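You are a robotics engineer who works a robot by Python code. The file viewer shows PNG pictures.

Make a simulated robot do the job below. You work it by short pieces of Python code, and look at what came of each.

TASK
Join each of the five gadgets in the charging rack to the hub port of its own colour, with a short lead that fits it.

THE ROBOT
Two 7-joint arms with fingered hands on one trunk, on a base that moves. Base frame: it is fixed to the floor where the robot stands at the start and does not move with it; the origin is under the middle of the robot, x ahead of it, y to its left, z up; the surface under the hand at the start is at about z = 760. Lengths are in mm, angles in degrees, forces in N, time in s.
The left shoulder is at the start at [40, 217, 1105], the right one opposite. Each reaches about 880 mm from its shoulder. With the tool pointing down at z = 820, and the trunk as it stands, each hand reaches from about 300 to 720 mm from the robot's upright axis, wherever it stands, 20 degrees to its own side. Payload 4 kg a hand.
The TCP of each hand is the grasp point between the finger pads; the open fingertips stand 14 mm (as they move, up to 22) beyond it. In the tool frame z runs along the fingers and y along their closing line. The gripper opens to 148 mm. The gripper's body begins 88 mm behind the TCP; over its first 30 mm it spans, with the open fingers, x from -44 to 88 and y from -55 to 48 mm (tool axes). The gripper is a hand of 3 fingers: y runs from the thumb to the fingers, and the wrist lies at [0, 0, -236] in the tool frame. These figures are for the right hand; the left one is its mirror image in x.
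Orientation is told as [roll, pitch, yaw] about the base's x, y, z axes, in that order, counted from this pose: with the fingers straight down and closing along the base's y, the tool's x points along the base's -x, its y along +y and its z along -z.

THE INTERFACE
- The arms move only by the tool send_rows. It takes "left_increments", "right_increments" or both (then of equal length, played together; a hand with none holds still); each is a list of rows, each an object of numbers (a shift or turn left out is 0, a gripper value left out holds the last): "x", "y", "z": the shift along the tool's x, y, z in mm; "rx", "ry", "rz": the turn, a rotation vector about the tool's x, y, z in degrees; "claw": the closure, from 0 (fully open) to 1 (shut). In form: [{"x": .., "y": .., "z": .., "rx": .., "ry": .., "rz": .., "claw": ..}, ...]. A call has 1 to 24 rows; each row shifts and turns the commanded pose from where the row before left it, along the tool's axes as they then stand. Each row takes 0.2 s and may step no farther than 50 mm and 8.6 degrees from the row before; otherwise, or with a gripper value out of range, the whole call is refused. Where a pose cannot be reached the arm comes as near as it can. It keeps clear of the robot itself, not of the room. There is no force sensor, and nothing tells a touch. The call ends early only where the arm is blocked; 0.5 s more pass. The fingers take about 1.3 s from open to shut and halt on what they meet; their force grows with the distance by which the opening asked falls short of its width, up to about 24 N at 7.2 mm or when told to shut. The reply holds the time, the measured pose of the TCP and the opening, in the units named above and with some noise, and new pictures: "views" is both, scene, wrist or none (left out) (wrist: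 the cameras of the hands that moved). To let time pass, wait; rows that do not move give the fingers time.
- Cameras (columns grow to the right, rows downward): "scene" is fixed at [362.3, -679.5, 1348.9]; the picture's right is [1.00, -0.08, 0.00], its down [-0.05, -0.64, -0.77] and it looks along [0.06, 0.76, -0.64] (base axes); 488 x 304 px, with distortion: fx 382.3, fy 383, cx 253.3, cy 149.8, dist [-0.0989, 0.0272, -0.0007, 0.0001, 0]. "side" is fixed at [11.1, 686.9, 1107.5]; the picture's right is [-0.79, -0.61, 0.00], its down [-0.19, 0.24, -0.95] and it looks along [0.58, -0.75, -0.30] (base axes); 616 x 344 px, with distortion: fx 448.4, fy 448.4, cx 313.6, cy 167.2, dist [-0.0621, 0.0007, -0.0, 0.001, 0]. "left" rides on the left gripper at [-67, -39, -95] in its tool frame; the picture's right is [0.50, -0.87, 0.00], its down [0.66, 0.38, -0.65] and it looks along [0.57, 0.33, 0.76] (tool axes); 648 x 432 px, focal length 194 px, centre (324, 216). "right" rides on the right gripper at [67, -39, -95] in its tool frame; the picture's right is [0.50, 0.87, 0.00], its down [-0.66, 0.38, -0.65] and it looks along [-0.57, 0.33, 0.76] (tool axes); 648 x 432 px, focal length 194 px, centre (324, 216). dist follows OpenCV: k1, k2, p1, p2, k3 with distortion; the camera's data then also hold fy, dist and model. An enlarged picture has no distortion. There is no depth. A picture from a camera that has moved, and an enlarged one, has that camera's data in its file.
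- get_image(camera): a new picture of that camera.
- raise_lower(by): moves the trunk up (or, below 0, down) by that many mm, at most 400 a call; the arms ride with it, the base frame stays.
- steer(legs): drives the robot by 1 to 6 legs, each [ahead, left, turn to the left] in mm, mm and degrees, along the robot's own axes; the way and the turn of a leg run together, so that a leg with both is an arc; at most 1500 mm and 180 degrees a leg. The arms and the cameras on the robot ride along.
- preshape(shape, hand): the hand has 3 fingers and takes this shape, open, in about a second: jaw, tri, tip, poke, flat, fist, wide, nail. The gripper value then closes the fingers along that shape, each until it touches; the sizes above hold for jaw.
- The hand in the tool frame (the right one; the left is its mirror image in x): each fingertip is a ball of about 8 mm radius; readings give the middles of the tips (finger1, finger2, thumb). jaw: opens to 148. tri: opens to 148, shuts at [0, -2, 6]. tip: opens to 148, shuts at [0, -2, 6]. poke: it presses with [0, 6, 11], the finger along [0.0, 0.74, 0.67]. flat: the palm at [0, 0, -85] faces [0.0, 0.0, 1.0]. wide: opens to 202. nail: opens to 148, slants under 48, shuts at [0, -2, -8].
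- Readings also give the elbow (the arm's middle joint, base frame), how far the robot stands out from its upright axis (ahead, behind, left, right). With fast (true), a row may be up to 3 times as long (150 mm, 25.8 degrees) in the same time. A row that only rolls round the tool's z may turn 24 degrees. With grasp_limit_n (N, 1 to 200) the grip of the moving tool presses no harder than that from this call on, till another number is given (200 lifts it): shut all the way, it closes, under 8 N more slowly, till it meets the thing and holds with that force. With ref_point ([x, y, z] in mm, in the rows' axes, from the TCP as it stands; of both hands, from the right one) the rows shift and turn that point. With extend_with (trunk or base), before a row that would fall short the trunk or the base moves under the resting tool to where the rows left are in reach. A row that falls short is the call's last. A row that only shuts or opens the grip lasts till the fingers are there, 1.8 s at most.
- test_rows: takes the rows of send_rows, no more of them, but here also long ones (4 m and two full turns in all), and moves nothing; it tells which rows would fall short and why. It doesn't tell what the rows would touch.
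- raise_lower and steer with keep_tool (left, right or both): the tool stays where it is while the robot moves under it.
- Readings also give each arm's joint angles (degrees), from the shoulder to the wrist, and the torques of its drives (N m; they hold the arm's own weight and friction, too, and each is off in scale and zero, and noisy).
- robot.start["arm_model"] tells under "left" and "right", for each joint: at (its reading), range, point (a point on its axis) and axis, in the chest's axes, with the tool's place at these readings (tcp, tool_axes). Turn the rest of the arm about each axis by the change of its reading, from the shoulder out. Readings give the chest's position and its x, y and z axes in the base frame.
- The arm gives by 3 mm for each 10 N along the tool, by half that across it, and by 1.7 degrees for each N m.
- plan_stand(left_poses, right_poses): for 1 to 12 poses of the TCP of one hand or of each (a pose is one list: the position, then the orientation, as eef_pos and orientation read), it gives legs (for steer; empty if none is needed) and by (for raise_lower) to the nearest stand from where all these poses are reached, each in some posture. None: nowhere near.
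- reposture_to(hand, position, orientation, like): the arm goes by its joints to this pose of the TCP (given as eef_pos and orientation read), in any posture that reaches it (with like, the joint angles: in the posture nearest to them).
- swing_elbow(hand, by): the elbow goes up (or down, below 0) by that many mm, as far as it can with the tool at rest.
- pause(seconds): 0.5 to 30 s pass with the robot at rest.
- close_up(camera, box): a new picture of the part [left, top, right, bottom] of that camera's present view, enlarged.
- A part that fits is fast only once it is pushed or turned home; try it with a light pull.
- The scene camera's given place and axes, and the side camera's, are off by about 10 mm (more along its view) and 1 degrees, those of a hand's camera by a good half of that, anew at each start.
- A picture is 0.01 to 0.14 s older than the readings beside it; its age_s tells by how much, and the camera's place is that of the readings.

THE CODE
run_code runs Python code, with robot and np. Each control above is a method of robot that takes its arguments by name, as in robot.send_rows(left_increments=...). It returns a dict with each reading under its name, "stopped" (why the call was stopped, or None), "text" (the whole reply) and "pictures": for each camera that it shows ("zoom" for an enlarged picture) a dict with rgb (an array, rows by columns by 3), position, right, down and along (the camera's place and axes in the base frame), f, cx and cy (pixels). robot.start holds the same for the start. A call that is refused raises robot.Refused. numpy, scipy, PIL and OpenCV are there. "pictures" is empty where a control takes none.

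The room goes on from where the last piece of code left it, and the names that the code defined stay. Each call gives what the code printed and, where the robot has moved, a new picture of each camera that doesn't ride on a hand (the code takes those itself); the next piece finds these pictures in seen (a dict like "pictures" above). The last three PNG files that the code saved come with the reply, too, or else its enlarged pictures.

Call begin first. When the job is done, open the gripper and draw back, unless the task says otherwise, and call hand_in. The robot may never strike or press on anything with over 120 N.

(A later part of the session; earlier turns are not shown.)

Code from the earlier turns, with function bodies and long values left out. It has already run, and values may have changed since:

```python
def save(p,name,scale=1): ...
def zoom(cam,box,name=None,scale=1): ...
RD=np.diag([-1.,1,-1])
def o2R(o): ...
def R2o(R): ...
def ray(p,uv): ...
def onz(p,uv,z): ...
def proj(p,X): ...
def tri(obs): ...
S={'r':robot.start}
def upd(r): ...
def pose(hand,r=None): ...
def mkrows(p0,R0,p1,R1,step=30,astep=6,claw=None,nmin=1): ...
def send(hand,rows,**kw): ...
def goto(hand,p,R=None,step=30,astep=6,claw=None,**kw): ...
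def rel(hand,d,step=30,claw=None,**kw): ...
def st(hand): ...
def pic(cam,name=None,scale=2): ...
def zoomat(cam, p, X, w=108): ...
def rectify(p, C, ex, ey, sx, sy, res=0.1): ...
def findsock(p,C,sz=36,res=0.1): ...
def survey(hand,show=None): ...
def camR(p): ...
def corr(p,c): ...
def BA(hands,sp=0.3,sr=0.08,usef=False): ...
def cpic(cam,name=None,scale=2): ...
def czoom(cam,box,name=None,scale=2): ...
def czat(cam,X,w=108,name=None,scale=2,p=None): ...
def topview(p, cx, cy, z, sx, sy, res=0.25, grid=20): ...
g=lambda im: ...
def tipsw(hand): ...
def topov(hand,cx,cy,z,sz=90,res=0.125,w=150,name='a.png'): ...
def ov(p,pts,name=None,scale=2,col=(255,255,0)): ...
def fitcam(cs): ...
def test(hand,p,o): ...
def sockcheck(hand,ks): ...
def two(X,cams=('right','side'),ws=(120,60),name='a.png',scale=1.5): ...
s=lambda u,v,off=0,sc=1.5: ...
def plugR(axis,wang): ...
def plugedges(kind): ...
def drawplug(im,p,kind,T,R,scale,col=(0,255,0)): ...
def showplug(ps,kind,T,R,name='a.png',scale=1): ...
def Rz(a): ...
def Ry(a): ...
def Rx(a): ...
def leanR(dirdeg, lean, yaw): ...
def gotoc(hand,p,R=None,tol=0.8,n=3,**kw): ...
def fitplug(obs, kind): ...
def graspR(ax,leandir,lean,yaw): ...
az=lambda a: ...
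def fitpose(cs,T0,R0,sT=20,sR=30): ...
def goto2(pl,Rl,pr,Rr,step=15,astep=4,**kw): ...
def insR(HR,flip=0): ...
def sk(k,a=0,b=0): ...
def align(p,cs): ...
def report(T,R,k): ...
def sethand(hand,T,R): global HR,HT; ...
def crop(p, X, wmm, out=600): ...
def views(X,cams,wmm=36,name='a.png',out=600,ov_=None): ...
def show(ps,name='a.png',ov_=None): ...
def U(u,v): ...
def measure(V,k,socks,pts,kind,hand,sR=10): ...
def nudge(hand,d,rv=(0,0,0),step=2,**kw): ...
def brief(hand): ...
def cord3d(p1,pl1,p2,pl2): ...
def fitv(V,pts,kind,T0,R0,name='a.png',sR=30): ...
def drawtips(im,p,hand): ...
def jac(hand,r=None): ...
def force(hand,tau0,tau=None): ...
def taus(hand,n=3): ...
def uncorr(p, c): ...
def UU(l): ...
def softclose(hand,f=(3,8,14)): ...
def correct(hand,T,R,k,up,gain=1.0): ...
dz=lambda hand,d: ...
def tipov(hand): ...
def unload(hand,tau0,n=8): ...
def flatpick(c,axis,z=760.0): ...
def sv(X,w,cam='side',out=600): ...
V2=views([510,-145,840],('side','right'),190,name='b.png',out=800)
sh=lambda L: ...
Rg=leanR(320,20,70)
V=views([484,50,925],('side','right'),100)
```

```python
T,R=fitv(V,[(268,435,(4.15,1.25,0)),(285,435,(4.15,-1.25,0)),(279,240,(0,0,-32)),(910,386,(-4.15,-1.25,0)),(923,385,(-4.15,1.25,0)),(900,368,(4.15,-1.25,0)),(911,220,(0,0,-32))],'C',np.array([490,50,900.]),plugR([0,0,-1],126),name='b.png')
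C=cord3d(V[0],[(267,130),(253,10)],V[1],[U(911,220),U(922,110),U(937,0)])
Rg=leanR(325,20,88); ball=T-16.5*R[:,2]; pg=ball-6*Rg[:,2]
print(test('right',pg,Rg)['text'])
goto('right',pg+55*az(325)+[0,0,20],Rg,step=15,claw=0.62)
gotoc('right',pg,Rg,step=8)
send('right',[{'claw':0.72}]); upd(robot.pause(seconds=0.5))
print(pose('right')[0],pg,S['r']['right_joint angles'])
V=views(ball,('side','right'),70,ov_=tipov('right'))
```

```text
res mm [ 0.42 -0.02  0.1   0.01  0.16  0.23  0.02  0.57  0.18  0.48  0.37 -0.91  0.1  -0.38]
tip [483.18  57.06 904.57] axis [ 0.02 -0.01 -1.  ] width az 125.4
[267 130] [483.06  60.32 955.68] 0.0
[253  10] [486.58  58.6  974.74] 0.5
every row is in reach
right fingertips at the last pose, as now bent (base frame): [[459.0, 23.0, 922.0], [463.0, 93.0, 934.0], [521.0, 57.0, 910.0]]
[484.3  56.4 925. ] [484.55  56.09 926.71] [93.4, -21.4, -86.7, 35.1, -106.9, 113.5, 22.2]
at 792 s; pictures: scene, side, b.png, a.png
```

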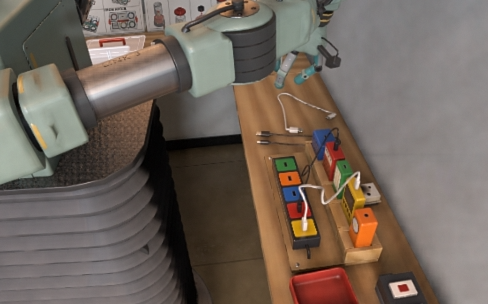

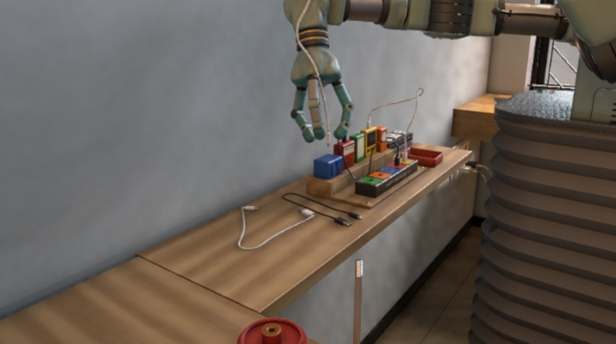

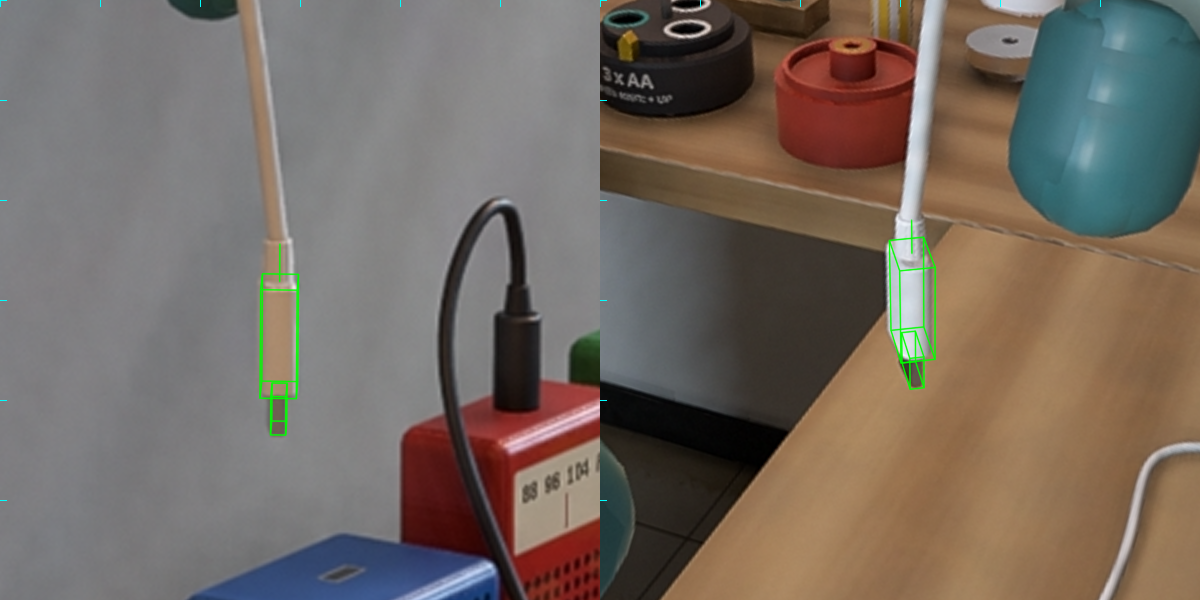

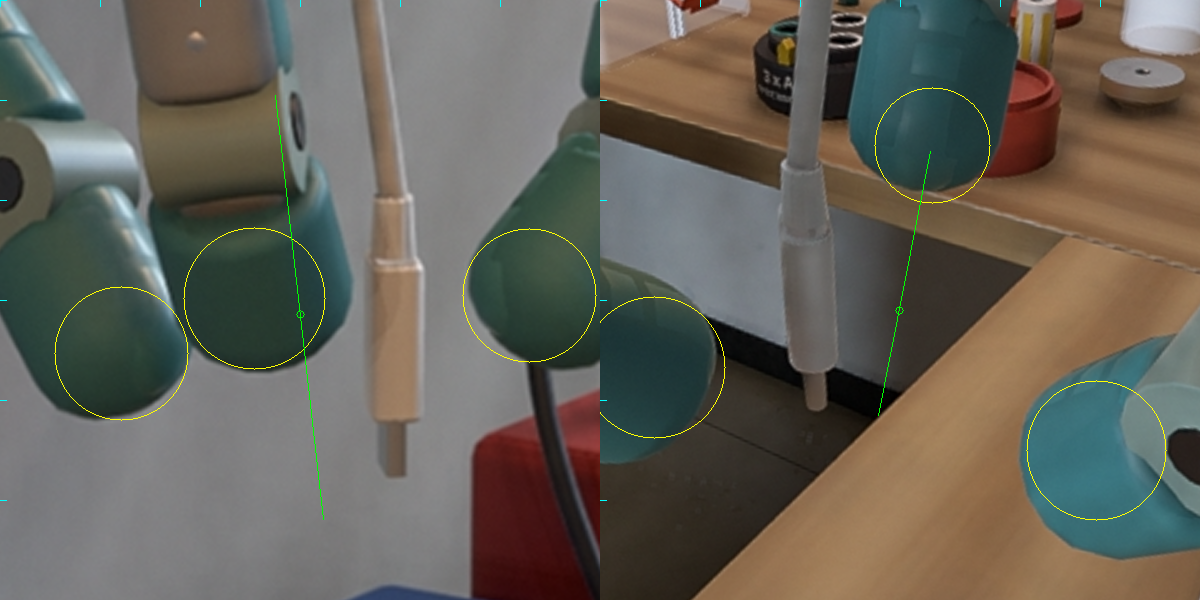

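```python
T,R=fitv(V,[(386,476,(4.15,1.25,0)),(405,476,(4.15,-1.25,0)),(393,198,(0,0,-32)),(808,408,(-4.15,-1.25,0)),(827,409,(-4.15,1.25,0)),(803,165,(0,0,-32))],'C',T,R,name='b.png')
V2=views([490,50,1030],('side','scene','left'),260)
V3=views(T+[0,0,16],('scene','left'),70,name='c.png',ov_=tipov('right'))
```

```text
res mm [-0.16 -0.04  0.13 -0.08  0.14  0.09 -0.05  0.12  0.02 -0.15  0.15  0.05]
tip [470.21  56.18 902.91] axis [ 0.02 -0.02 -1.  ] width az 130.4
at 792 s; pictures: b.png, a.png, c.png
```

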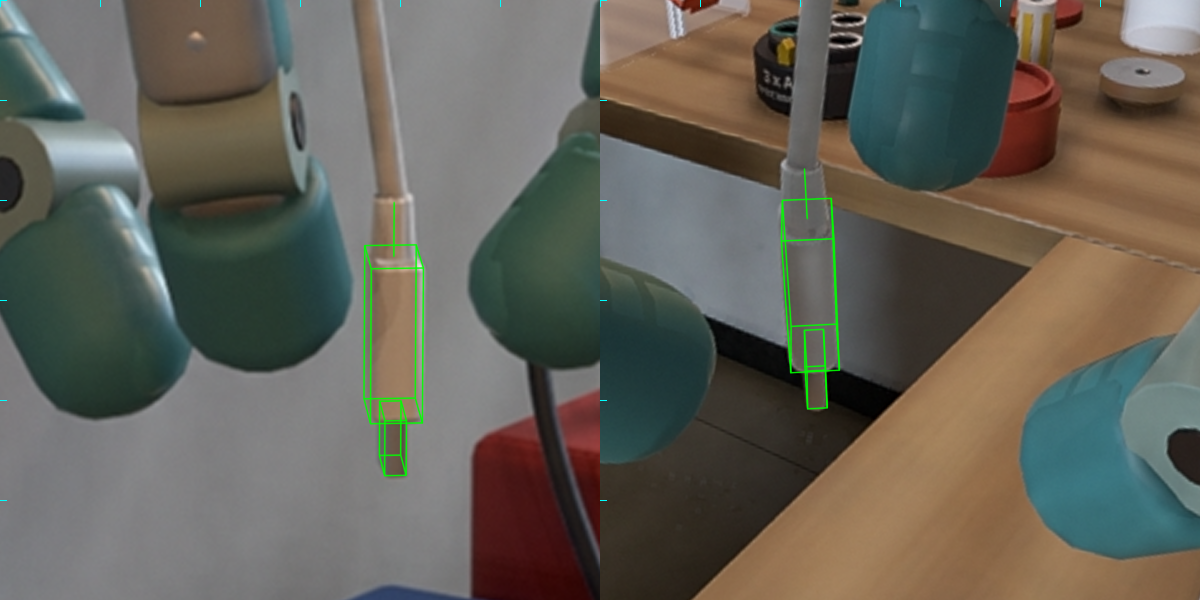

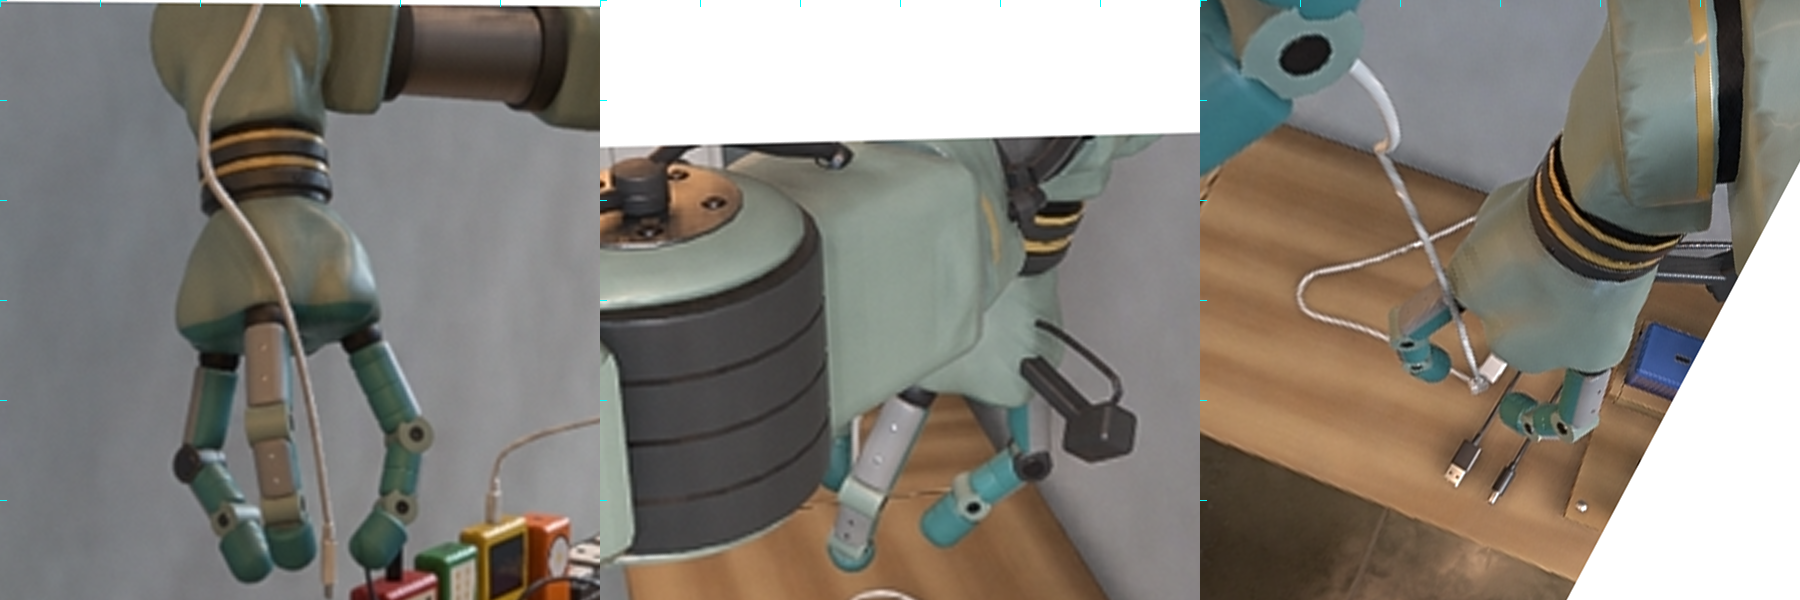

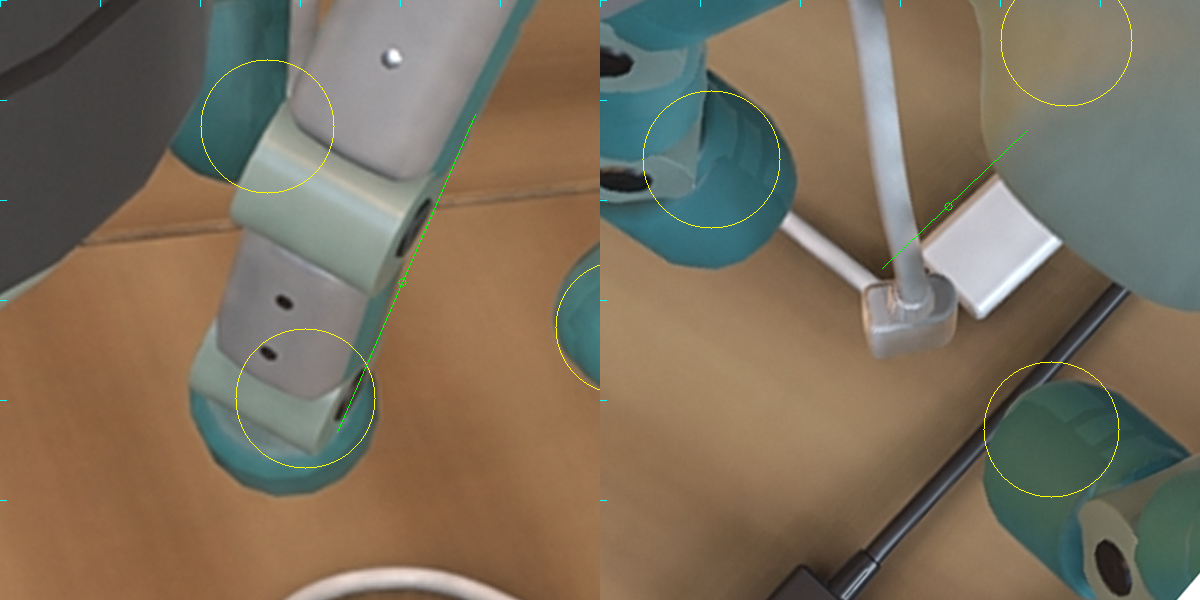

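```python
d=np.array([-30,-20,0.]); pl,Rl=pose('left')
ball=np.array([483.0,57,920.5])+d
Rg=leanR(338,27,90); pg=ball-6*Rg[:,2]
goto2(pl+d,None,pg,Rg,step=6,astep=1.5); upd(robot.pause(seconds=1.0))
print(pose('right')[0],pg,S['r']['right_joint angles'])
V=views(ball,('side','right','left'),70,ov_=tipov('right'))
```

```text
[455.   34.4 924.7] [455.53  35.98 925.85] [92.3, -18.0, -87.3, 40.5, -104.3, 119.2, 20.1]
at 795 s; pictures: scene, side, a.png
```

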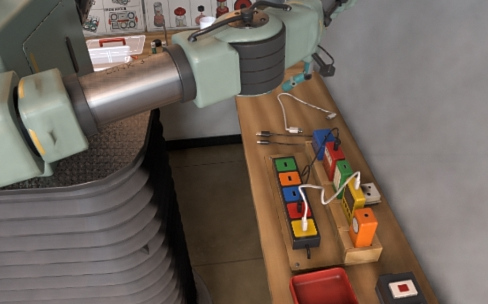

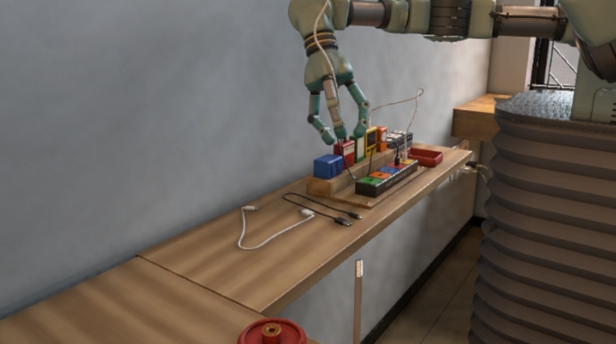

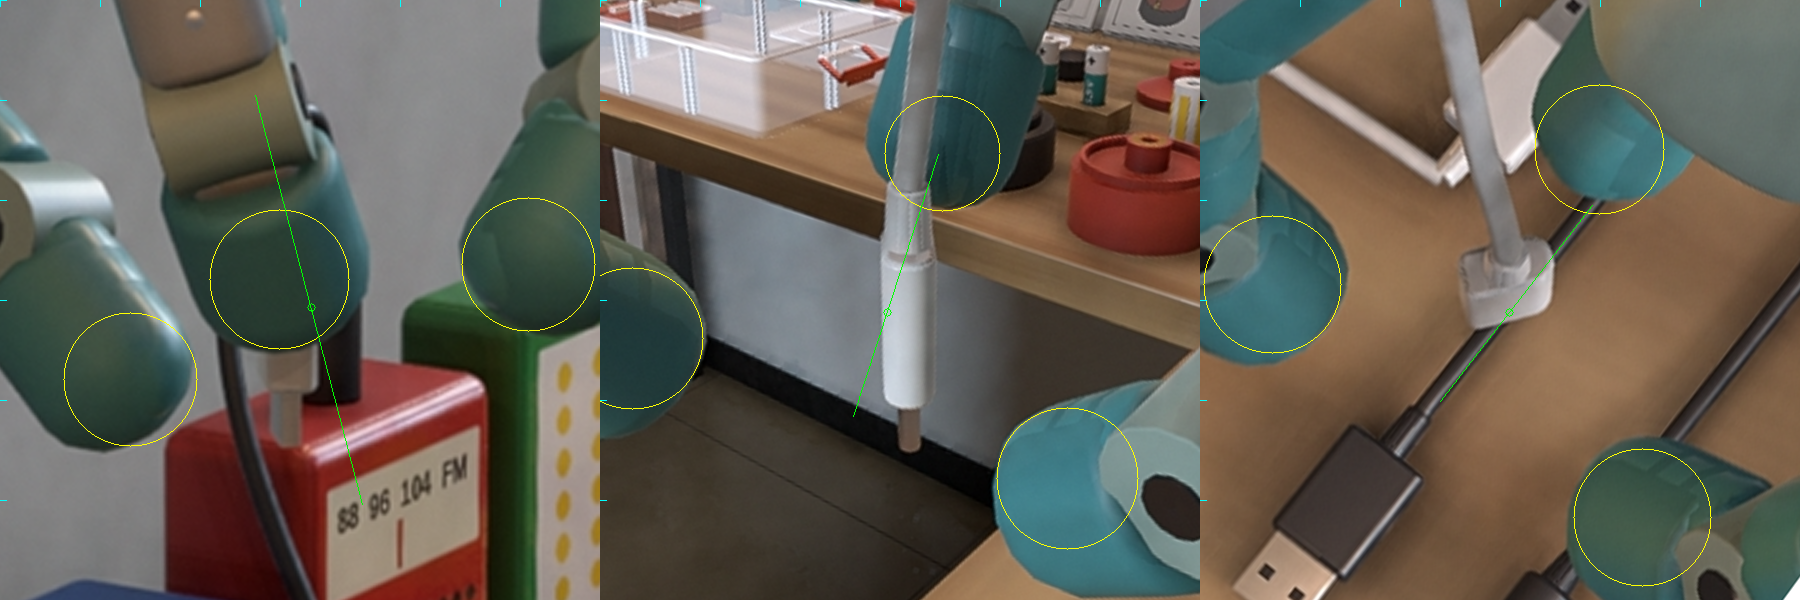

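```python
rel('right',[1.8,1.5,0.5])
softclose('right',(3,8,14))
V=views(ball,('side','right','left'),60,ov_=tipov('right'))
```

```text
2.5 [[5.8, 4.1, 4.8], [-6.5, 5.0, 5.2], [0.6, -8.1, 5.1]]
2.1 [[4.3, 2.4, 5.2], [-6.4, 2.4, 4.0], [0.4, -7.4, 5.8]]
2.8 [[4.3, 2.4, 5.2], [-5.6, 3.4, 3.3], [0.0, -6.5, 3.8]]
at 803 s; pictures: scene, side, a.png
```

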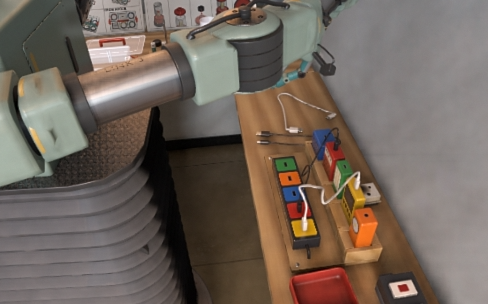

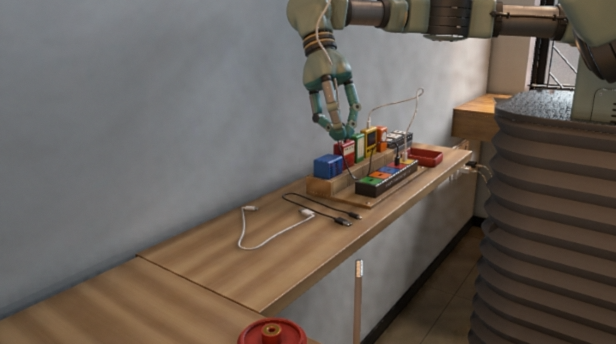

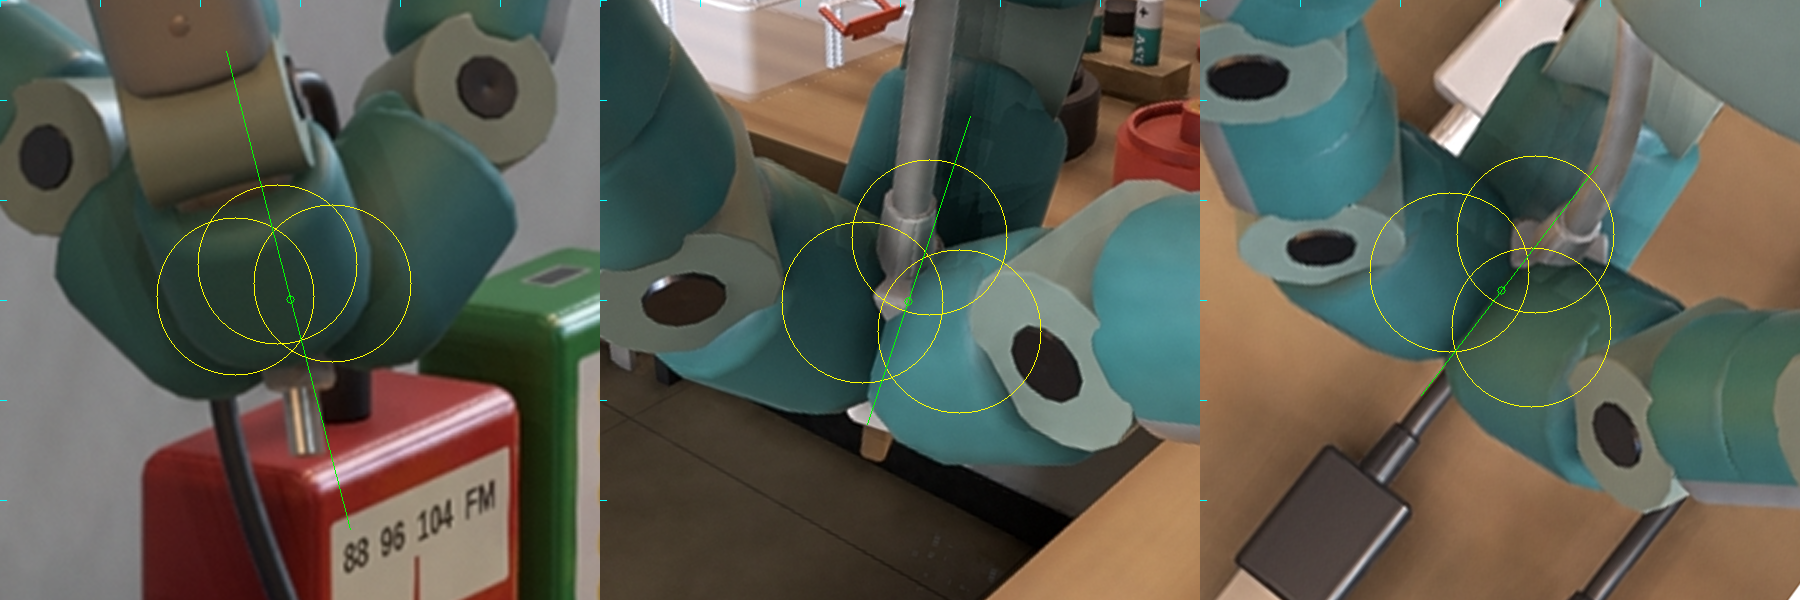

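```python
send('right',[{'claw':1.0},{}],grasp_limit_n=8)
goto2([405,100,1190],Rz(-62)@RD,[515,-20,960],leanR(338,8,62),step=10,astep=3)
goto2([405,120,1150],Rz(-62)@RD,[520,-40,980],Rz(35)@RD,step=10,astep=3)
print(S['r']['right_gripper_width'],S['r']['right_fingertips'])
X=pose('right')[0]+[0,0,-8]
V=views(X,('side','right','left'),50,ov_=tipov('right'))
```

```text
2.2 [[4.3, 2.4, 5.2], [-6.9, 3.2, 3.9], [0.5, -6.1, 4.6]]
not in view left
at 810 s; pictures: scene, side, a.png
```

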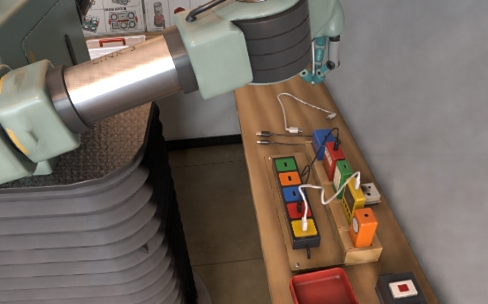

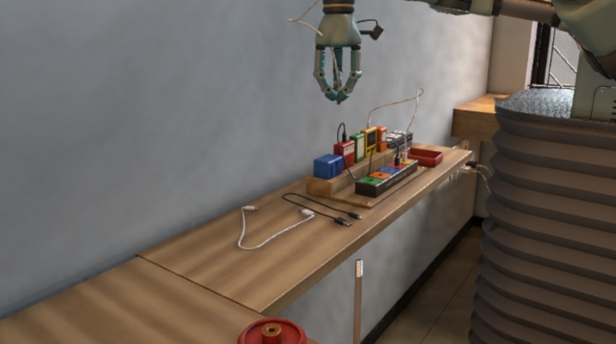

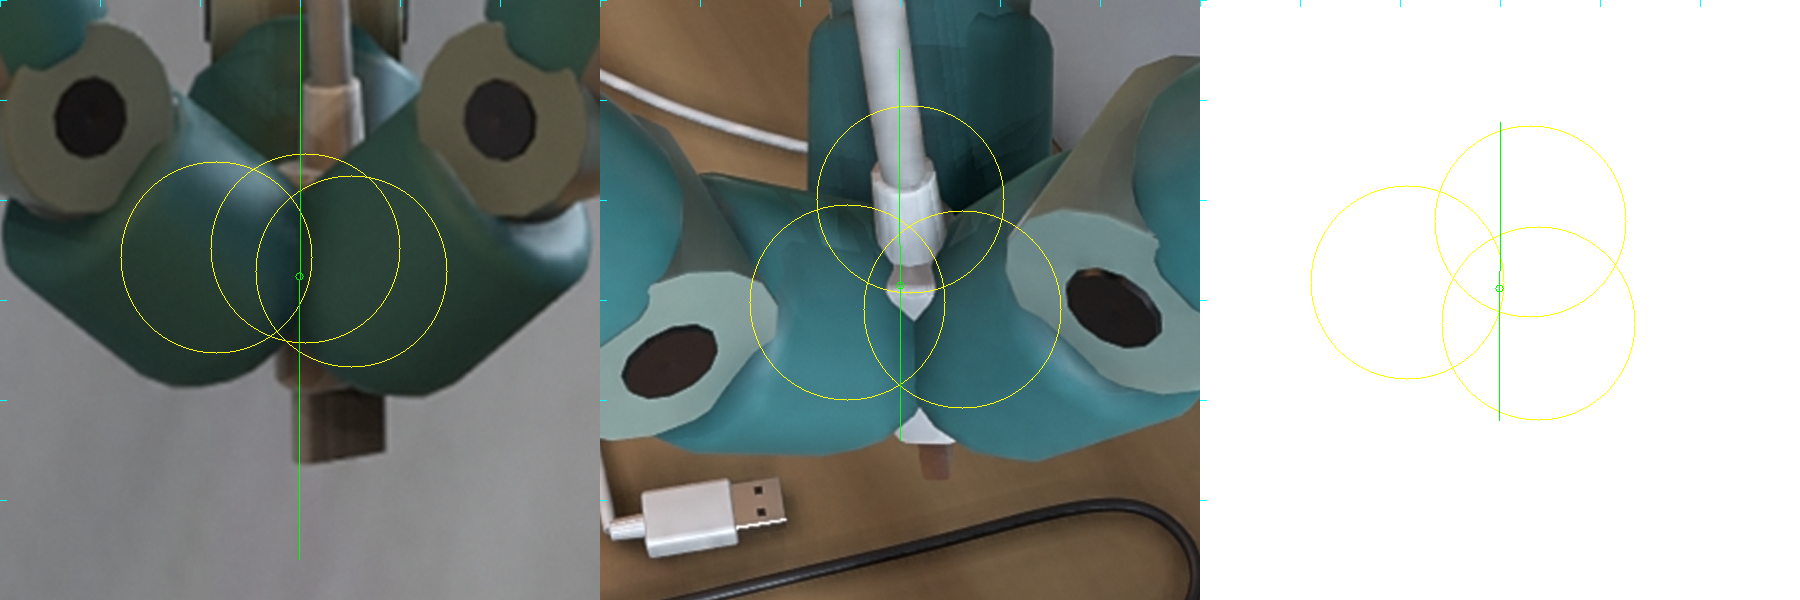

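```python
goto2([400,130,1040],Rz(-66)@RD,[515,-45,1070],Rz(25)@RD,step=12)
a=crop(cpic('side'),[480,20,1000],420)
goto2([400,100,950],Rz(-70)@RD,[510,-35,1150],Rz(20)@RD,step=12)
goto('left',[420,85,900],step=10)
print(S['r']['right_gripper_width'],S['r']['left_gripper_width'])
b=crop(cpic('side'),[480,20,1000],420); c=crop(cpic('scene'),[480,20,1000],420); show([a,b,c])
```

```text
1.2 17.2
at 817 s; pictures: scene, side, a.png
```

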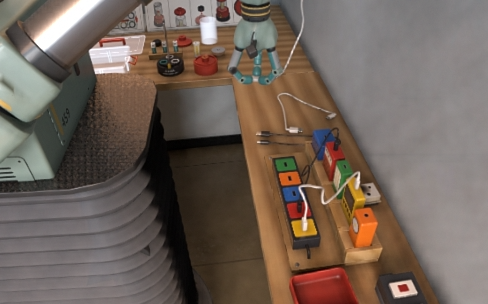

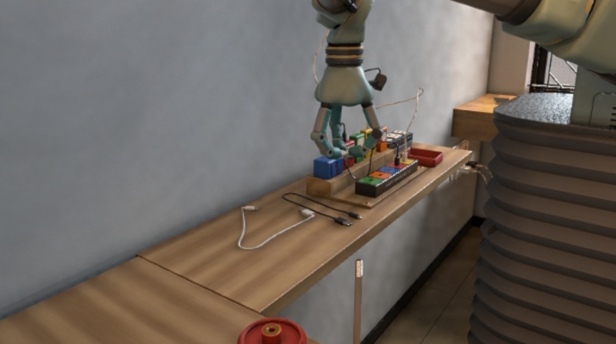

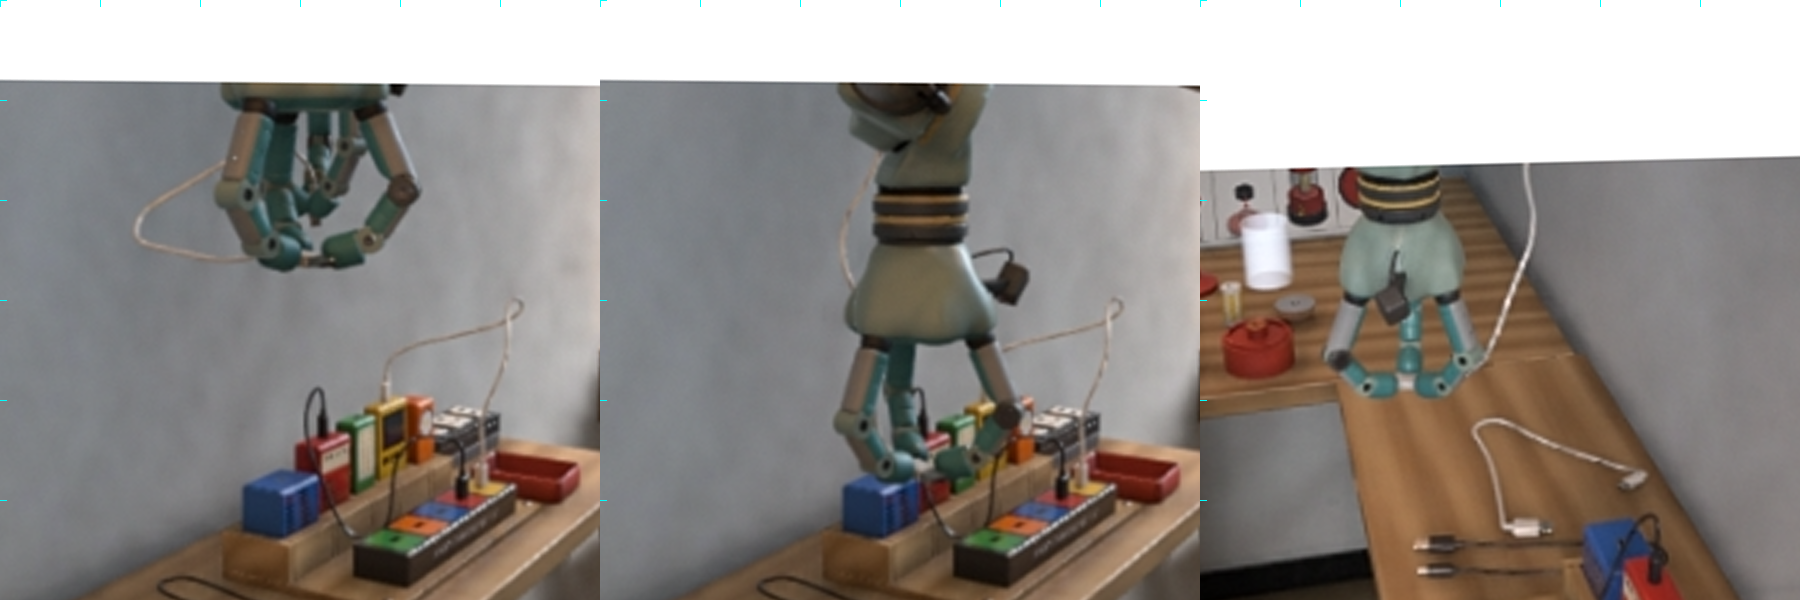

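```python
print(S['r']['right_gripper_width'],S['r']['right_fingertips'])
X=pose('right')[0]+[0,0,-8]
V=views(X,('right',),50,ov_=tipov('right'))
```

```text
1.2 [[4.3, 2.4, 5.2], [-6.9, 3.2, 3.9], [0.5, -6.1, 4.6]]
at 817 s; pictures: a.png
```

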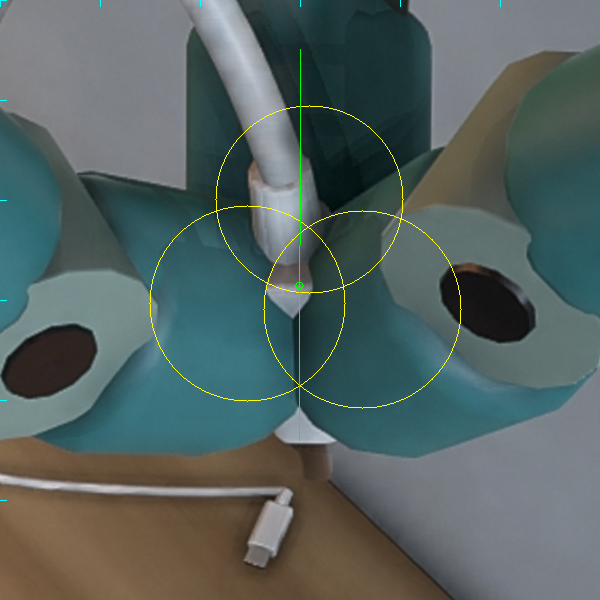

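```python
send('left',[{'claw':0.8},{'claw':0.7},{'claw':0.55},{'claw':0.4}]); upd(robot.pause(seconds=1.0))
a=crop(cpic('scene'),[480,40,900],300)
goto('left',[410,180,930],step=12)
upd(robot.preshape(shape='tip',hand='left'))
goto('left',[440,190,930],Rz(20)@RD,astep=8,claw=0.6)
goto('left',[440,150,900],leanR(110,20,100),astep=8)
print(pose('right')[0],S['r']['right_gripper_width'],S['r']['left_elbow'])
show([a],'b.png')
V=views([500,15,855],('side','left','scene'),120)
```

```text
[ 509.3  -35.8 1149.4] 1.1 [193.1, 399.2, 1135.6]
at 832 s; pictures: scene, side, b.png, a.png
```

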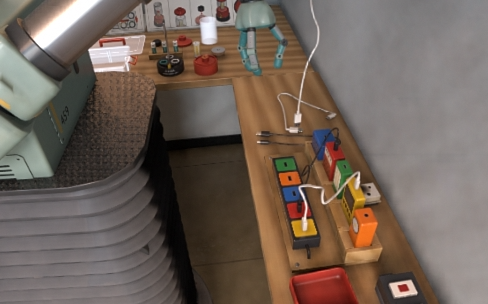

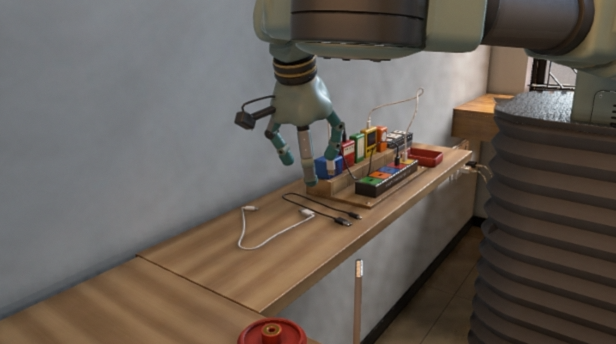

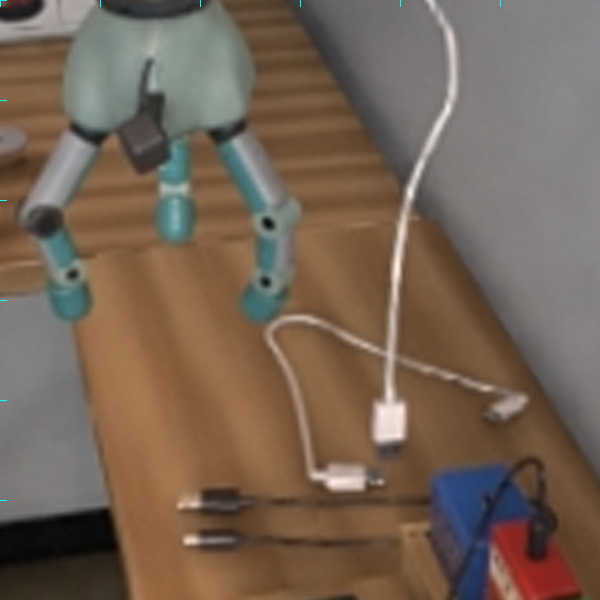

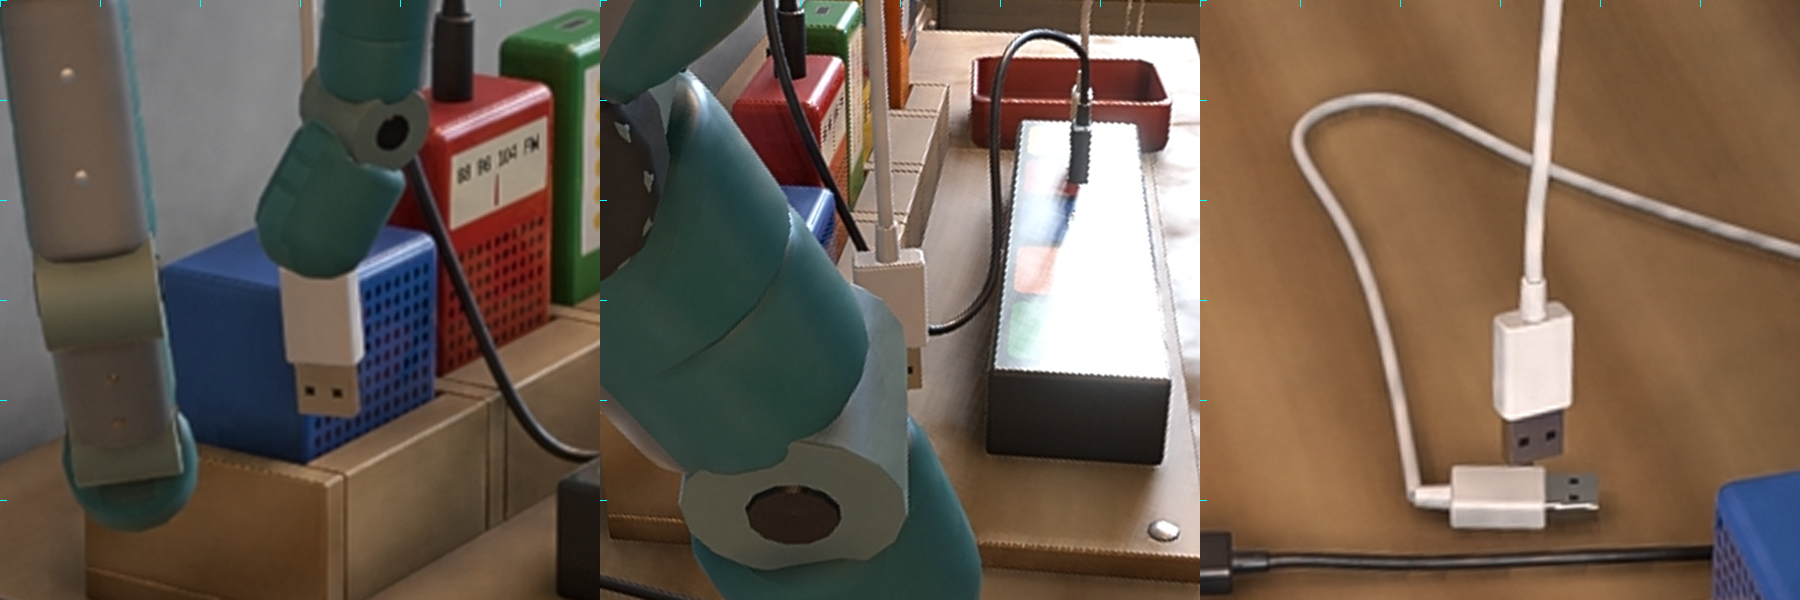

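```python
T,R=fitv(V,[(299,412,(6,-2.25,0)),(353,417,(-6,-2.25,0)),(888,226,(0,0,-39.5)),(1510,464,(-6,2.25,0)),(1562,454,(6,2.25,0)),(1533,280,(0,0,-39.5)),(922,388,(-6,-2.25,0))],'A',np.array([500,5,830.]),plugR([0,0,-1],15),name='b.png')
w=np.degrees(np.arctan2(R[1,0],R[0,0]))
Rg=leanR(w+115,24,w+90); ball=T-23.5*R[:,2]+1.5*az(w); pg=ball-6*Rg[:,2]
goto('left',pg+70*az(w+115)+[0,0,15],Rg,step=15,claw=0.6)
gotoc('left',pg,Rg,step=8)
send('left',[{'claw':0.7}]); upd(robot.pause(seconds=0.5))
print(pose('left')[0],pg,S['r']['left_joint angles'],S['r']['left_shape'])
V=views(ball,('side','left','scene'),80,ov_=tipov('left'))
```

```text
res mm [-0.11 -0.08 -0.21 -0.04 -0.07  0.04 -0.19  0.25  0.32 -0.15 -0.01  0.02  0.45 -0.02]
tip [503.35   0.07 826.99] axis [-0.03 -0.11 -0.99] width az 11.6
[504.4   3.  856.7] [503.96   4.87 855.82] [93.5, 48.4, -101.3, 114.9, -116.7, 67.8, 62.1] tip
at 840 s; pictures: scene, side, b.png, a.png
```

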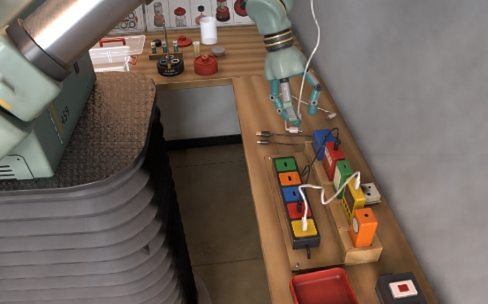

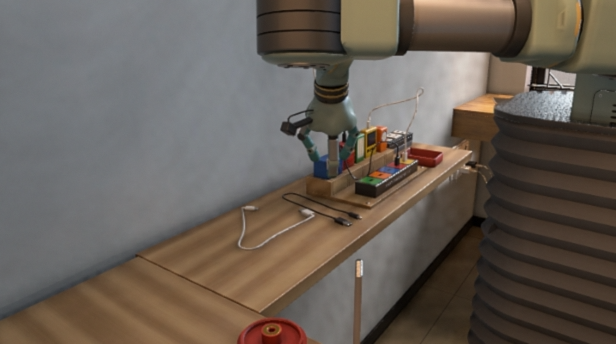

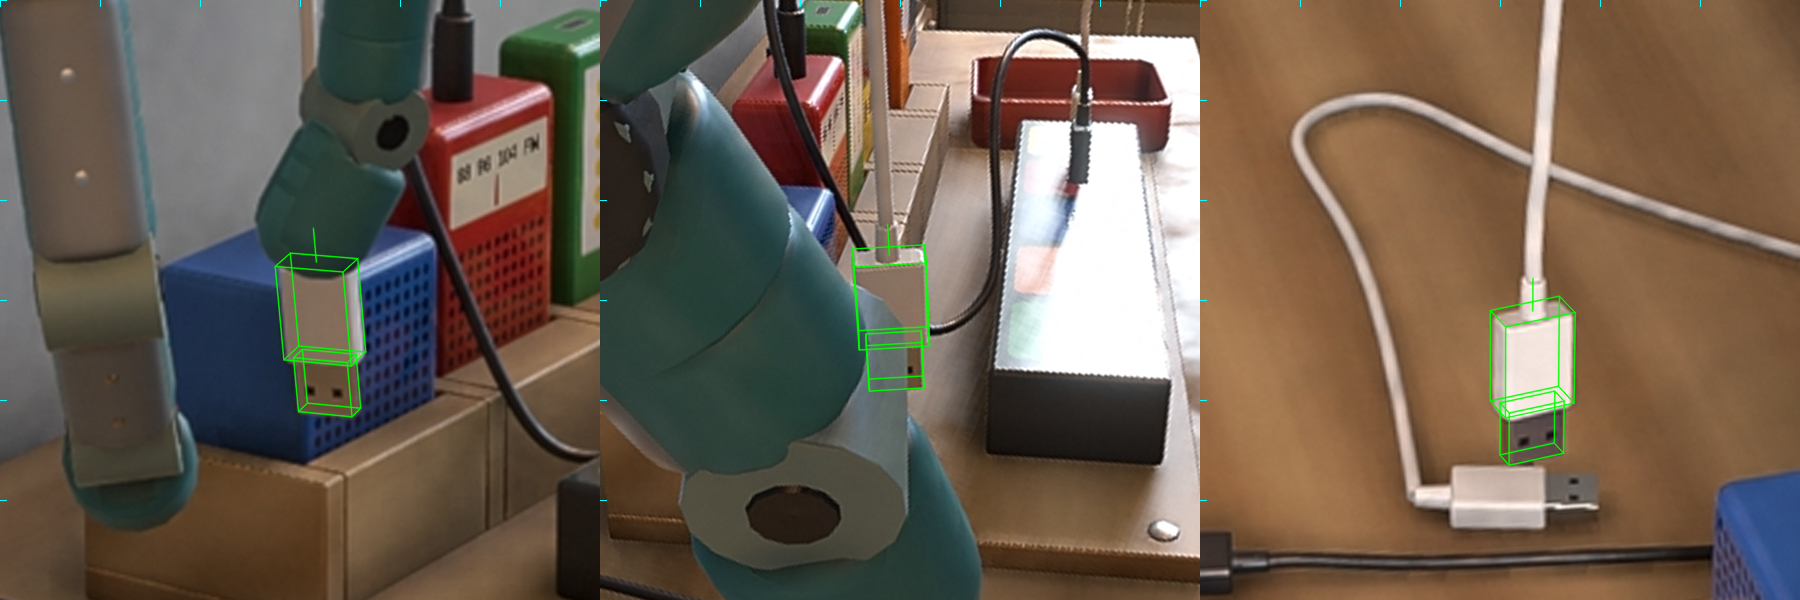

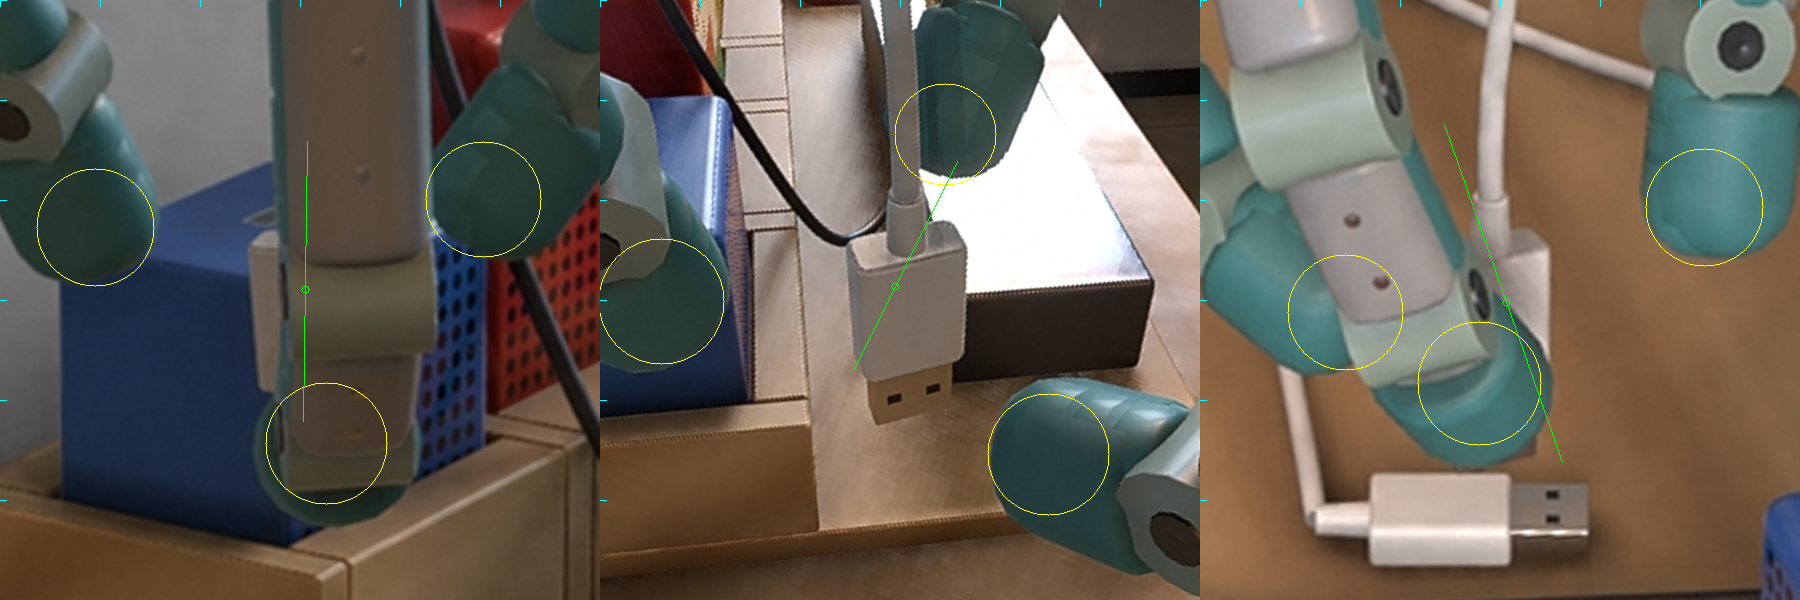

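```python
rel('left',[-0.5,1.0,-0.7])
softclose('left',(3,8))
V=views(ball,('side','left','scene'),70,ov_=tipov('left'))
```

```text
4.8 [[-7.8, 4.2, 4.2], [9.2, 3.7, 4.6], [0.0, -8.3, 4.9]]
3.6 [[-8.2, 3.2, 5.3], [8.2, 3.1, 5.4], [0.2, -5.1, 3.8]]
at 848 s; pictures: scene, side, a.png
```

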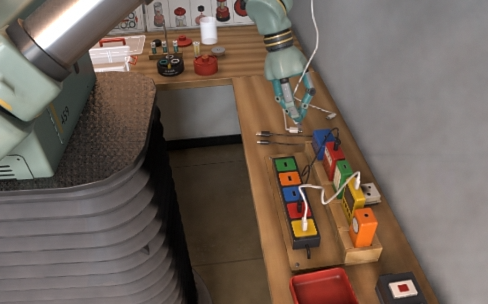

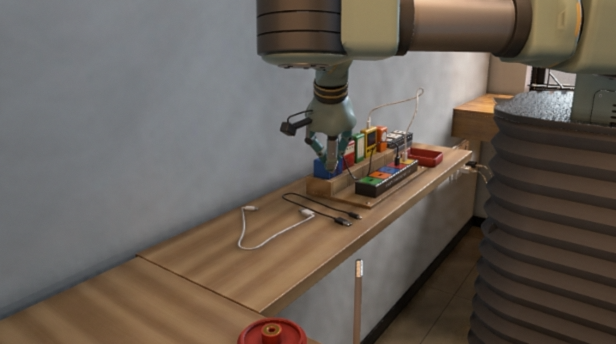

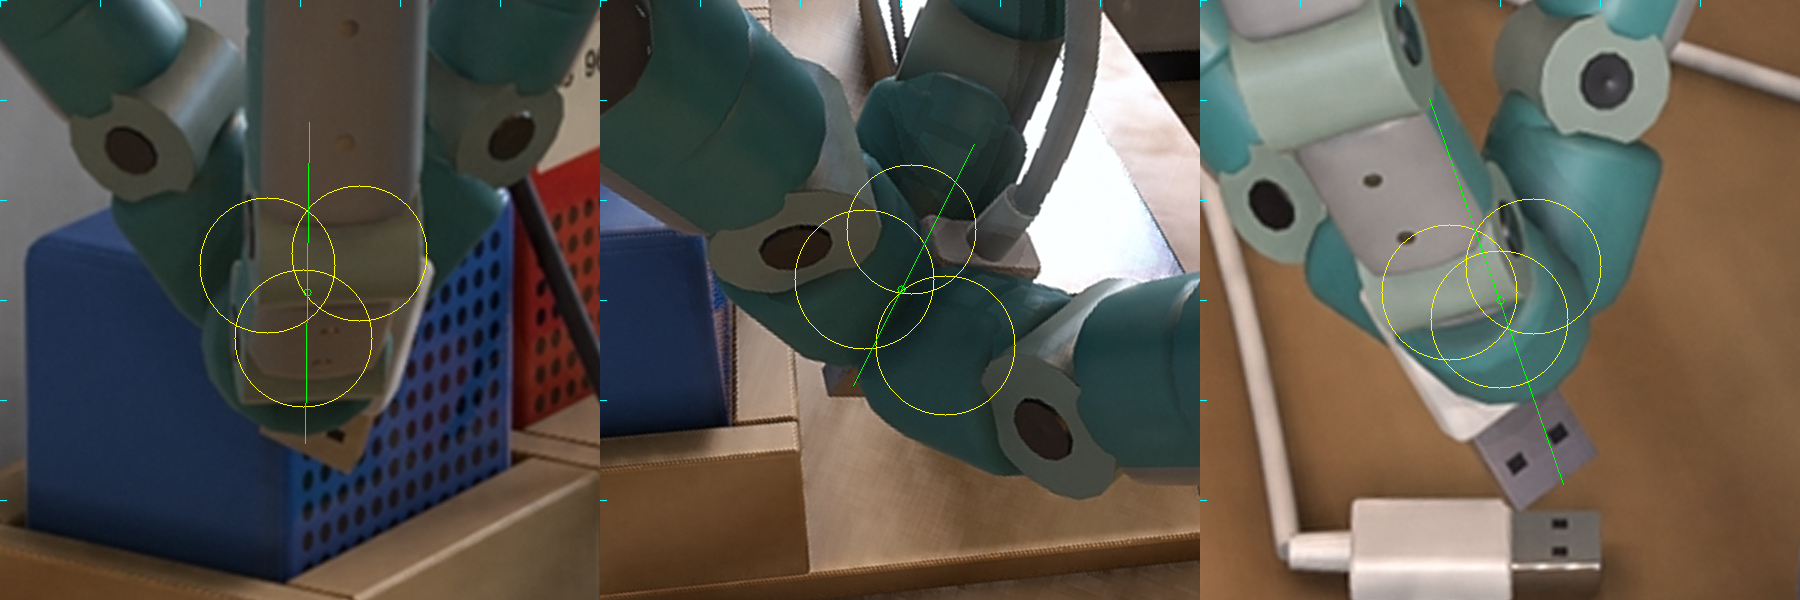

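```python
send('left',[{'claw':0.8},{'claw':0.7},{}]); upd(robot.pause(seconds=1.5))
rel('left',[0,0,-3.0]); upd(robot.pause(seconds=0.5))
V=views(ball,('side','left','scene'),70,ov_=tipov('left'))
```

```text
at 857 s; pictures: scene, side, a.png
```

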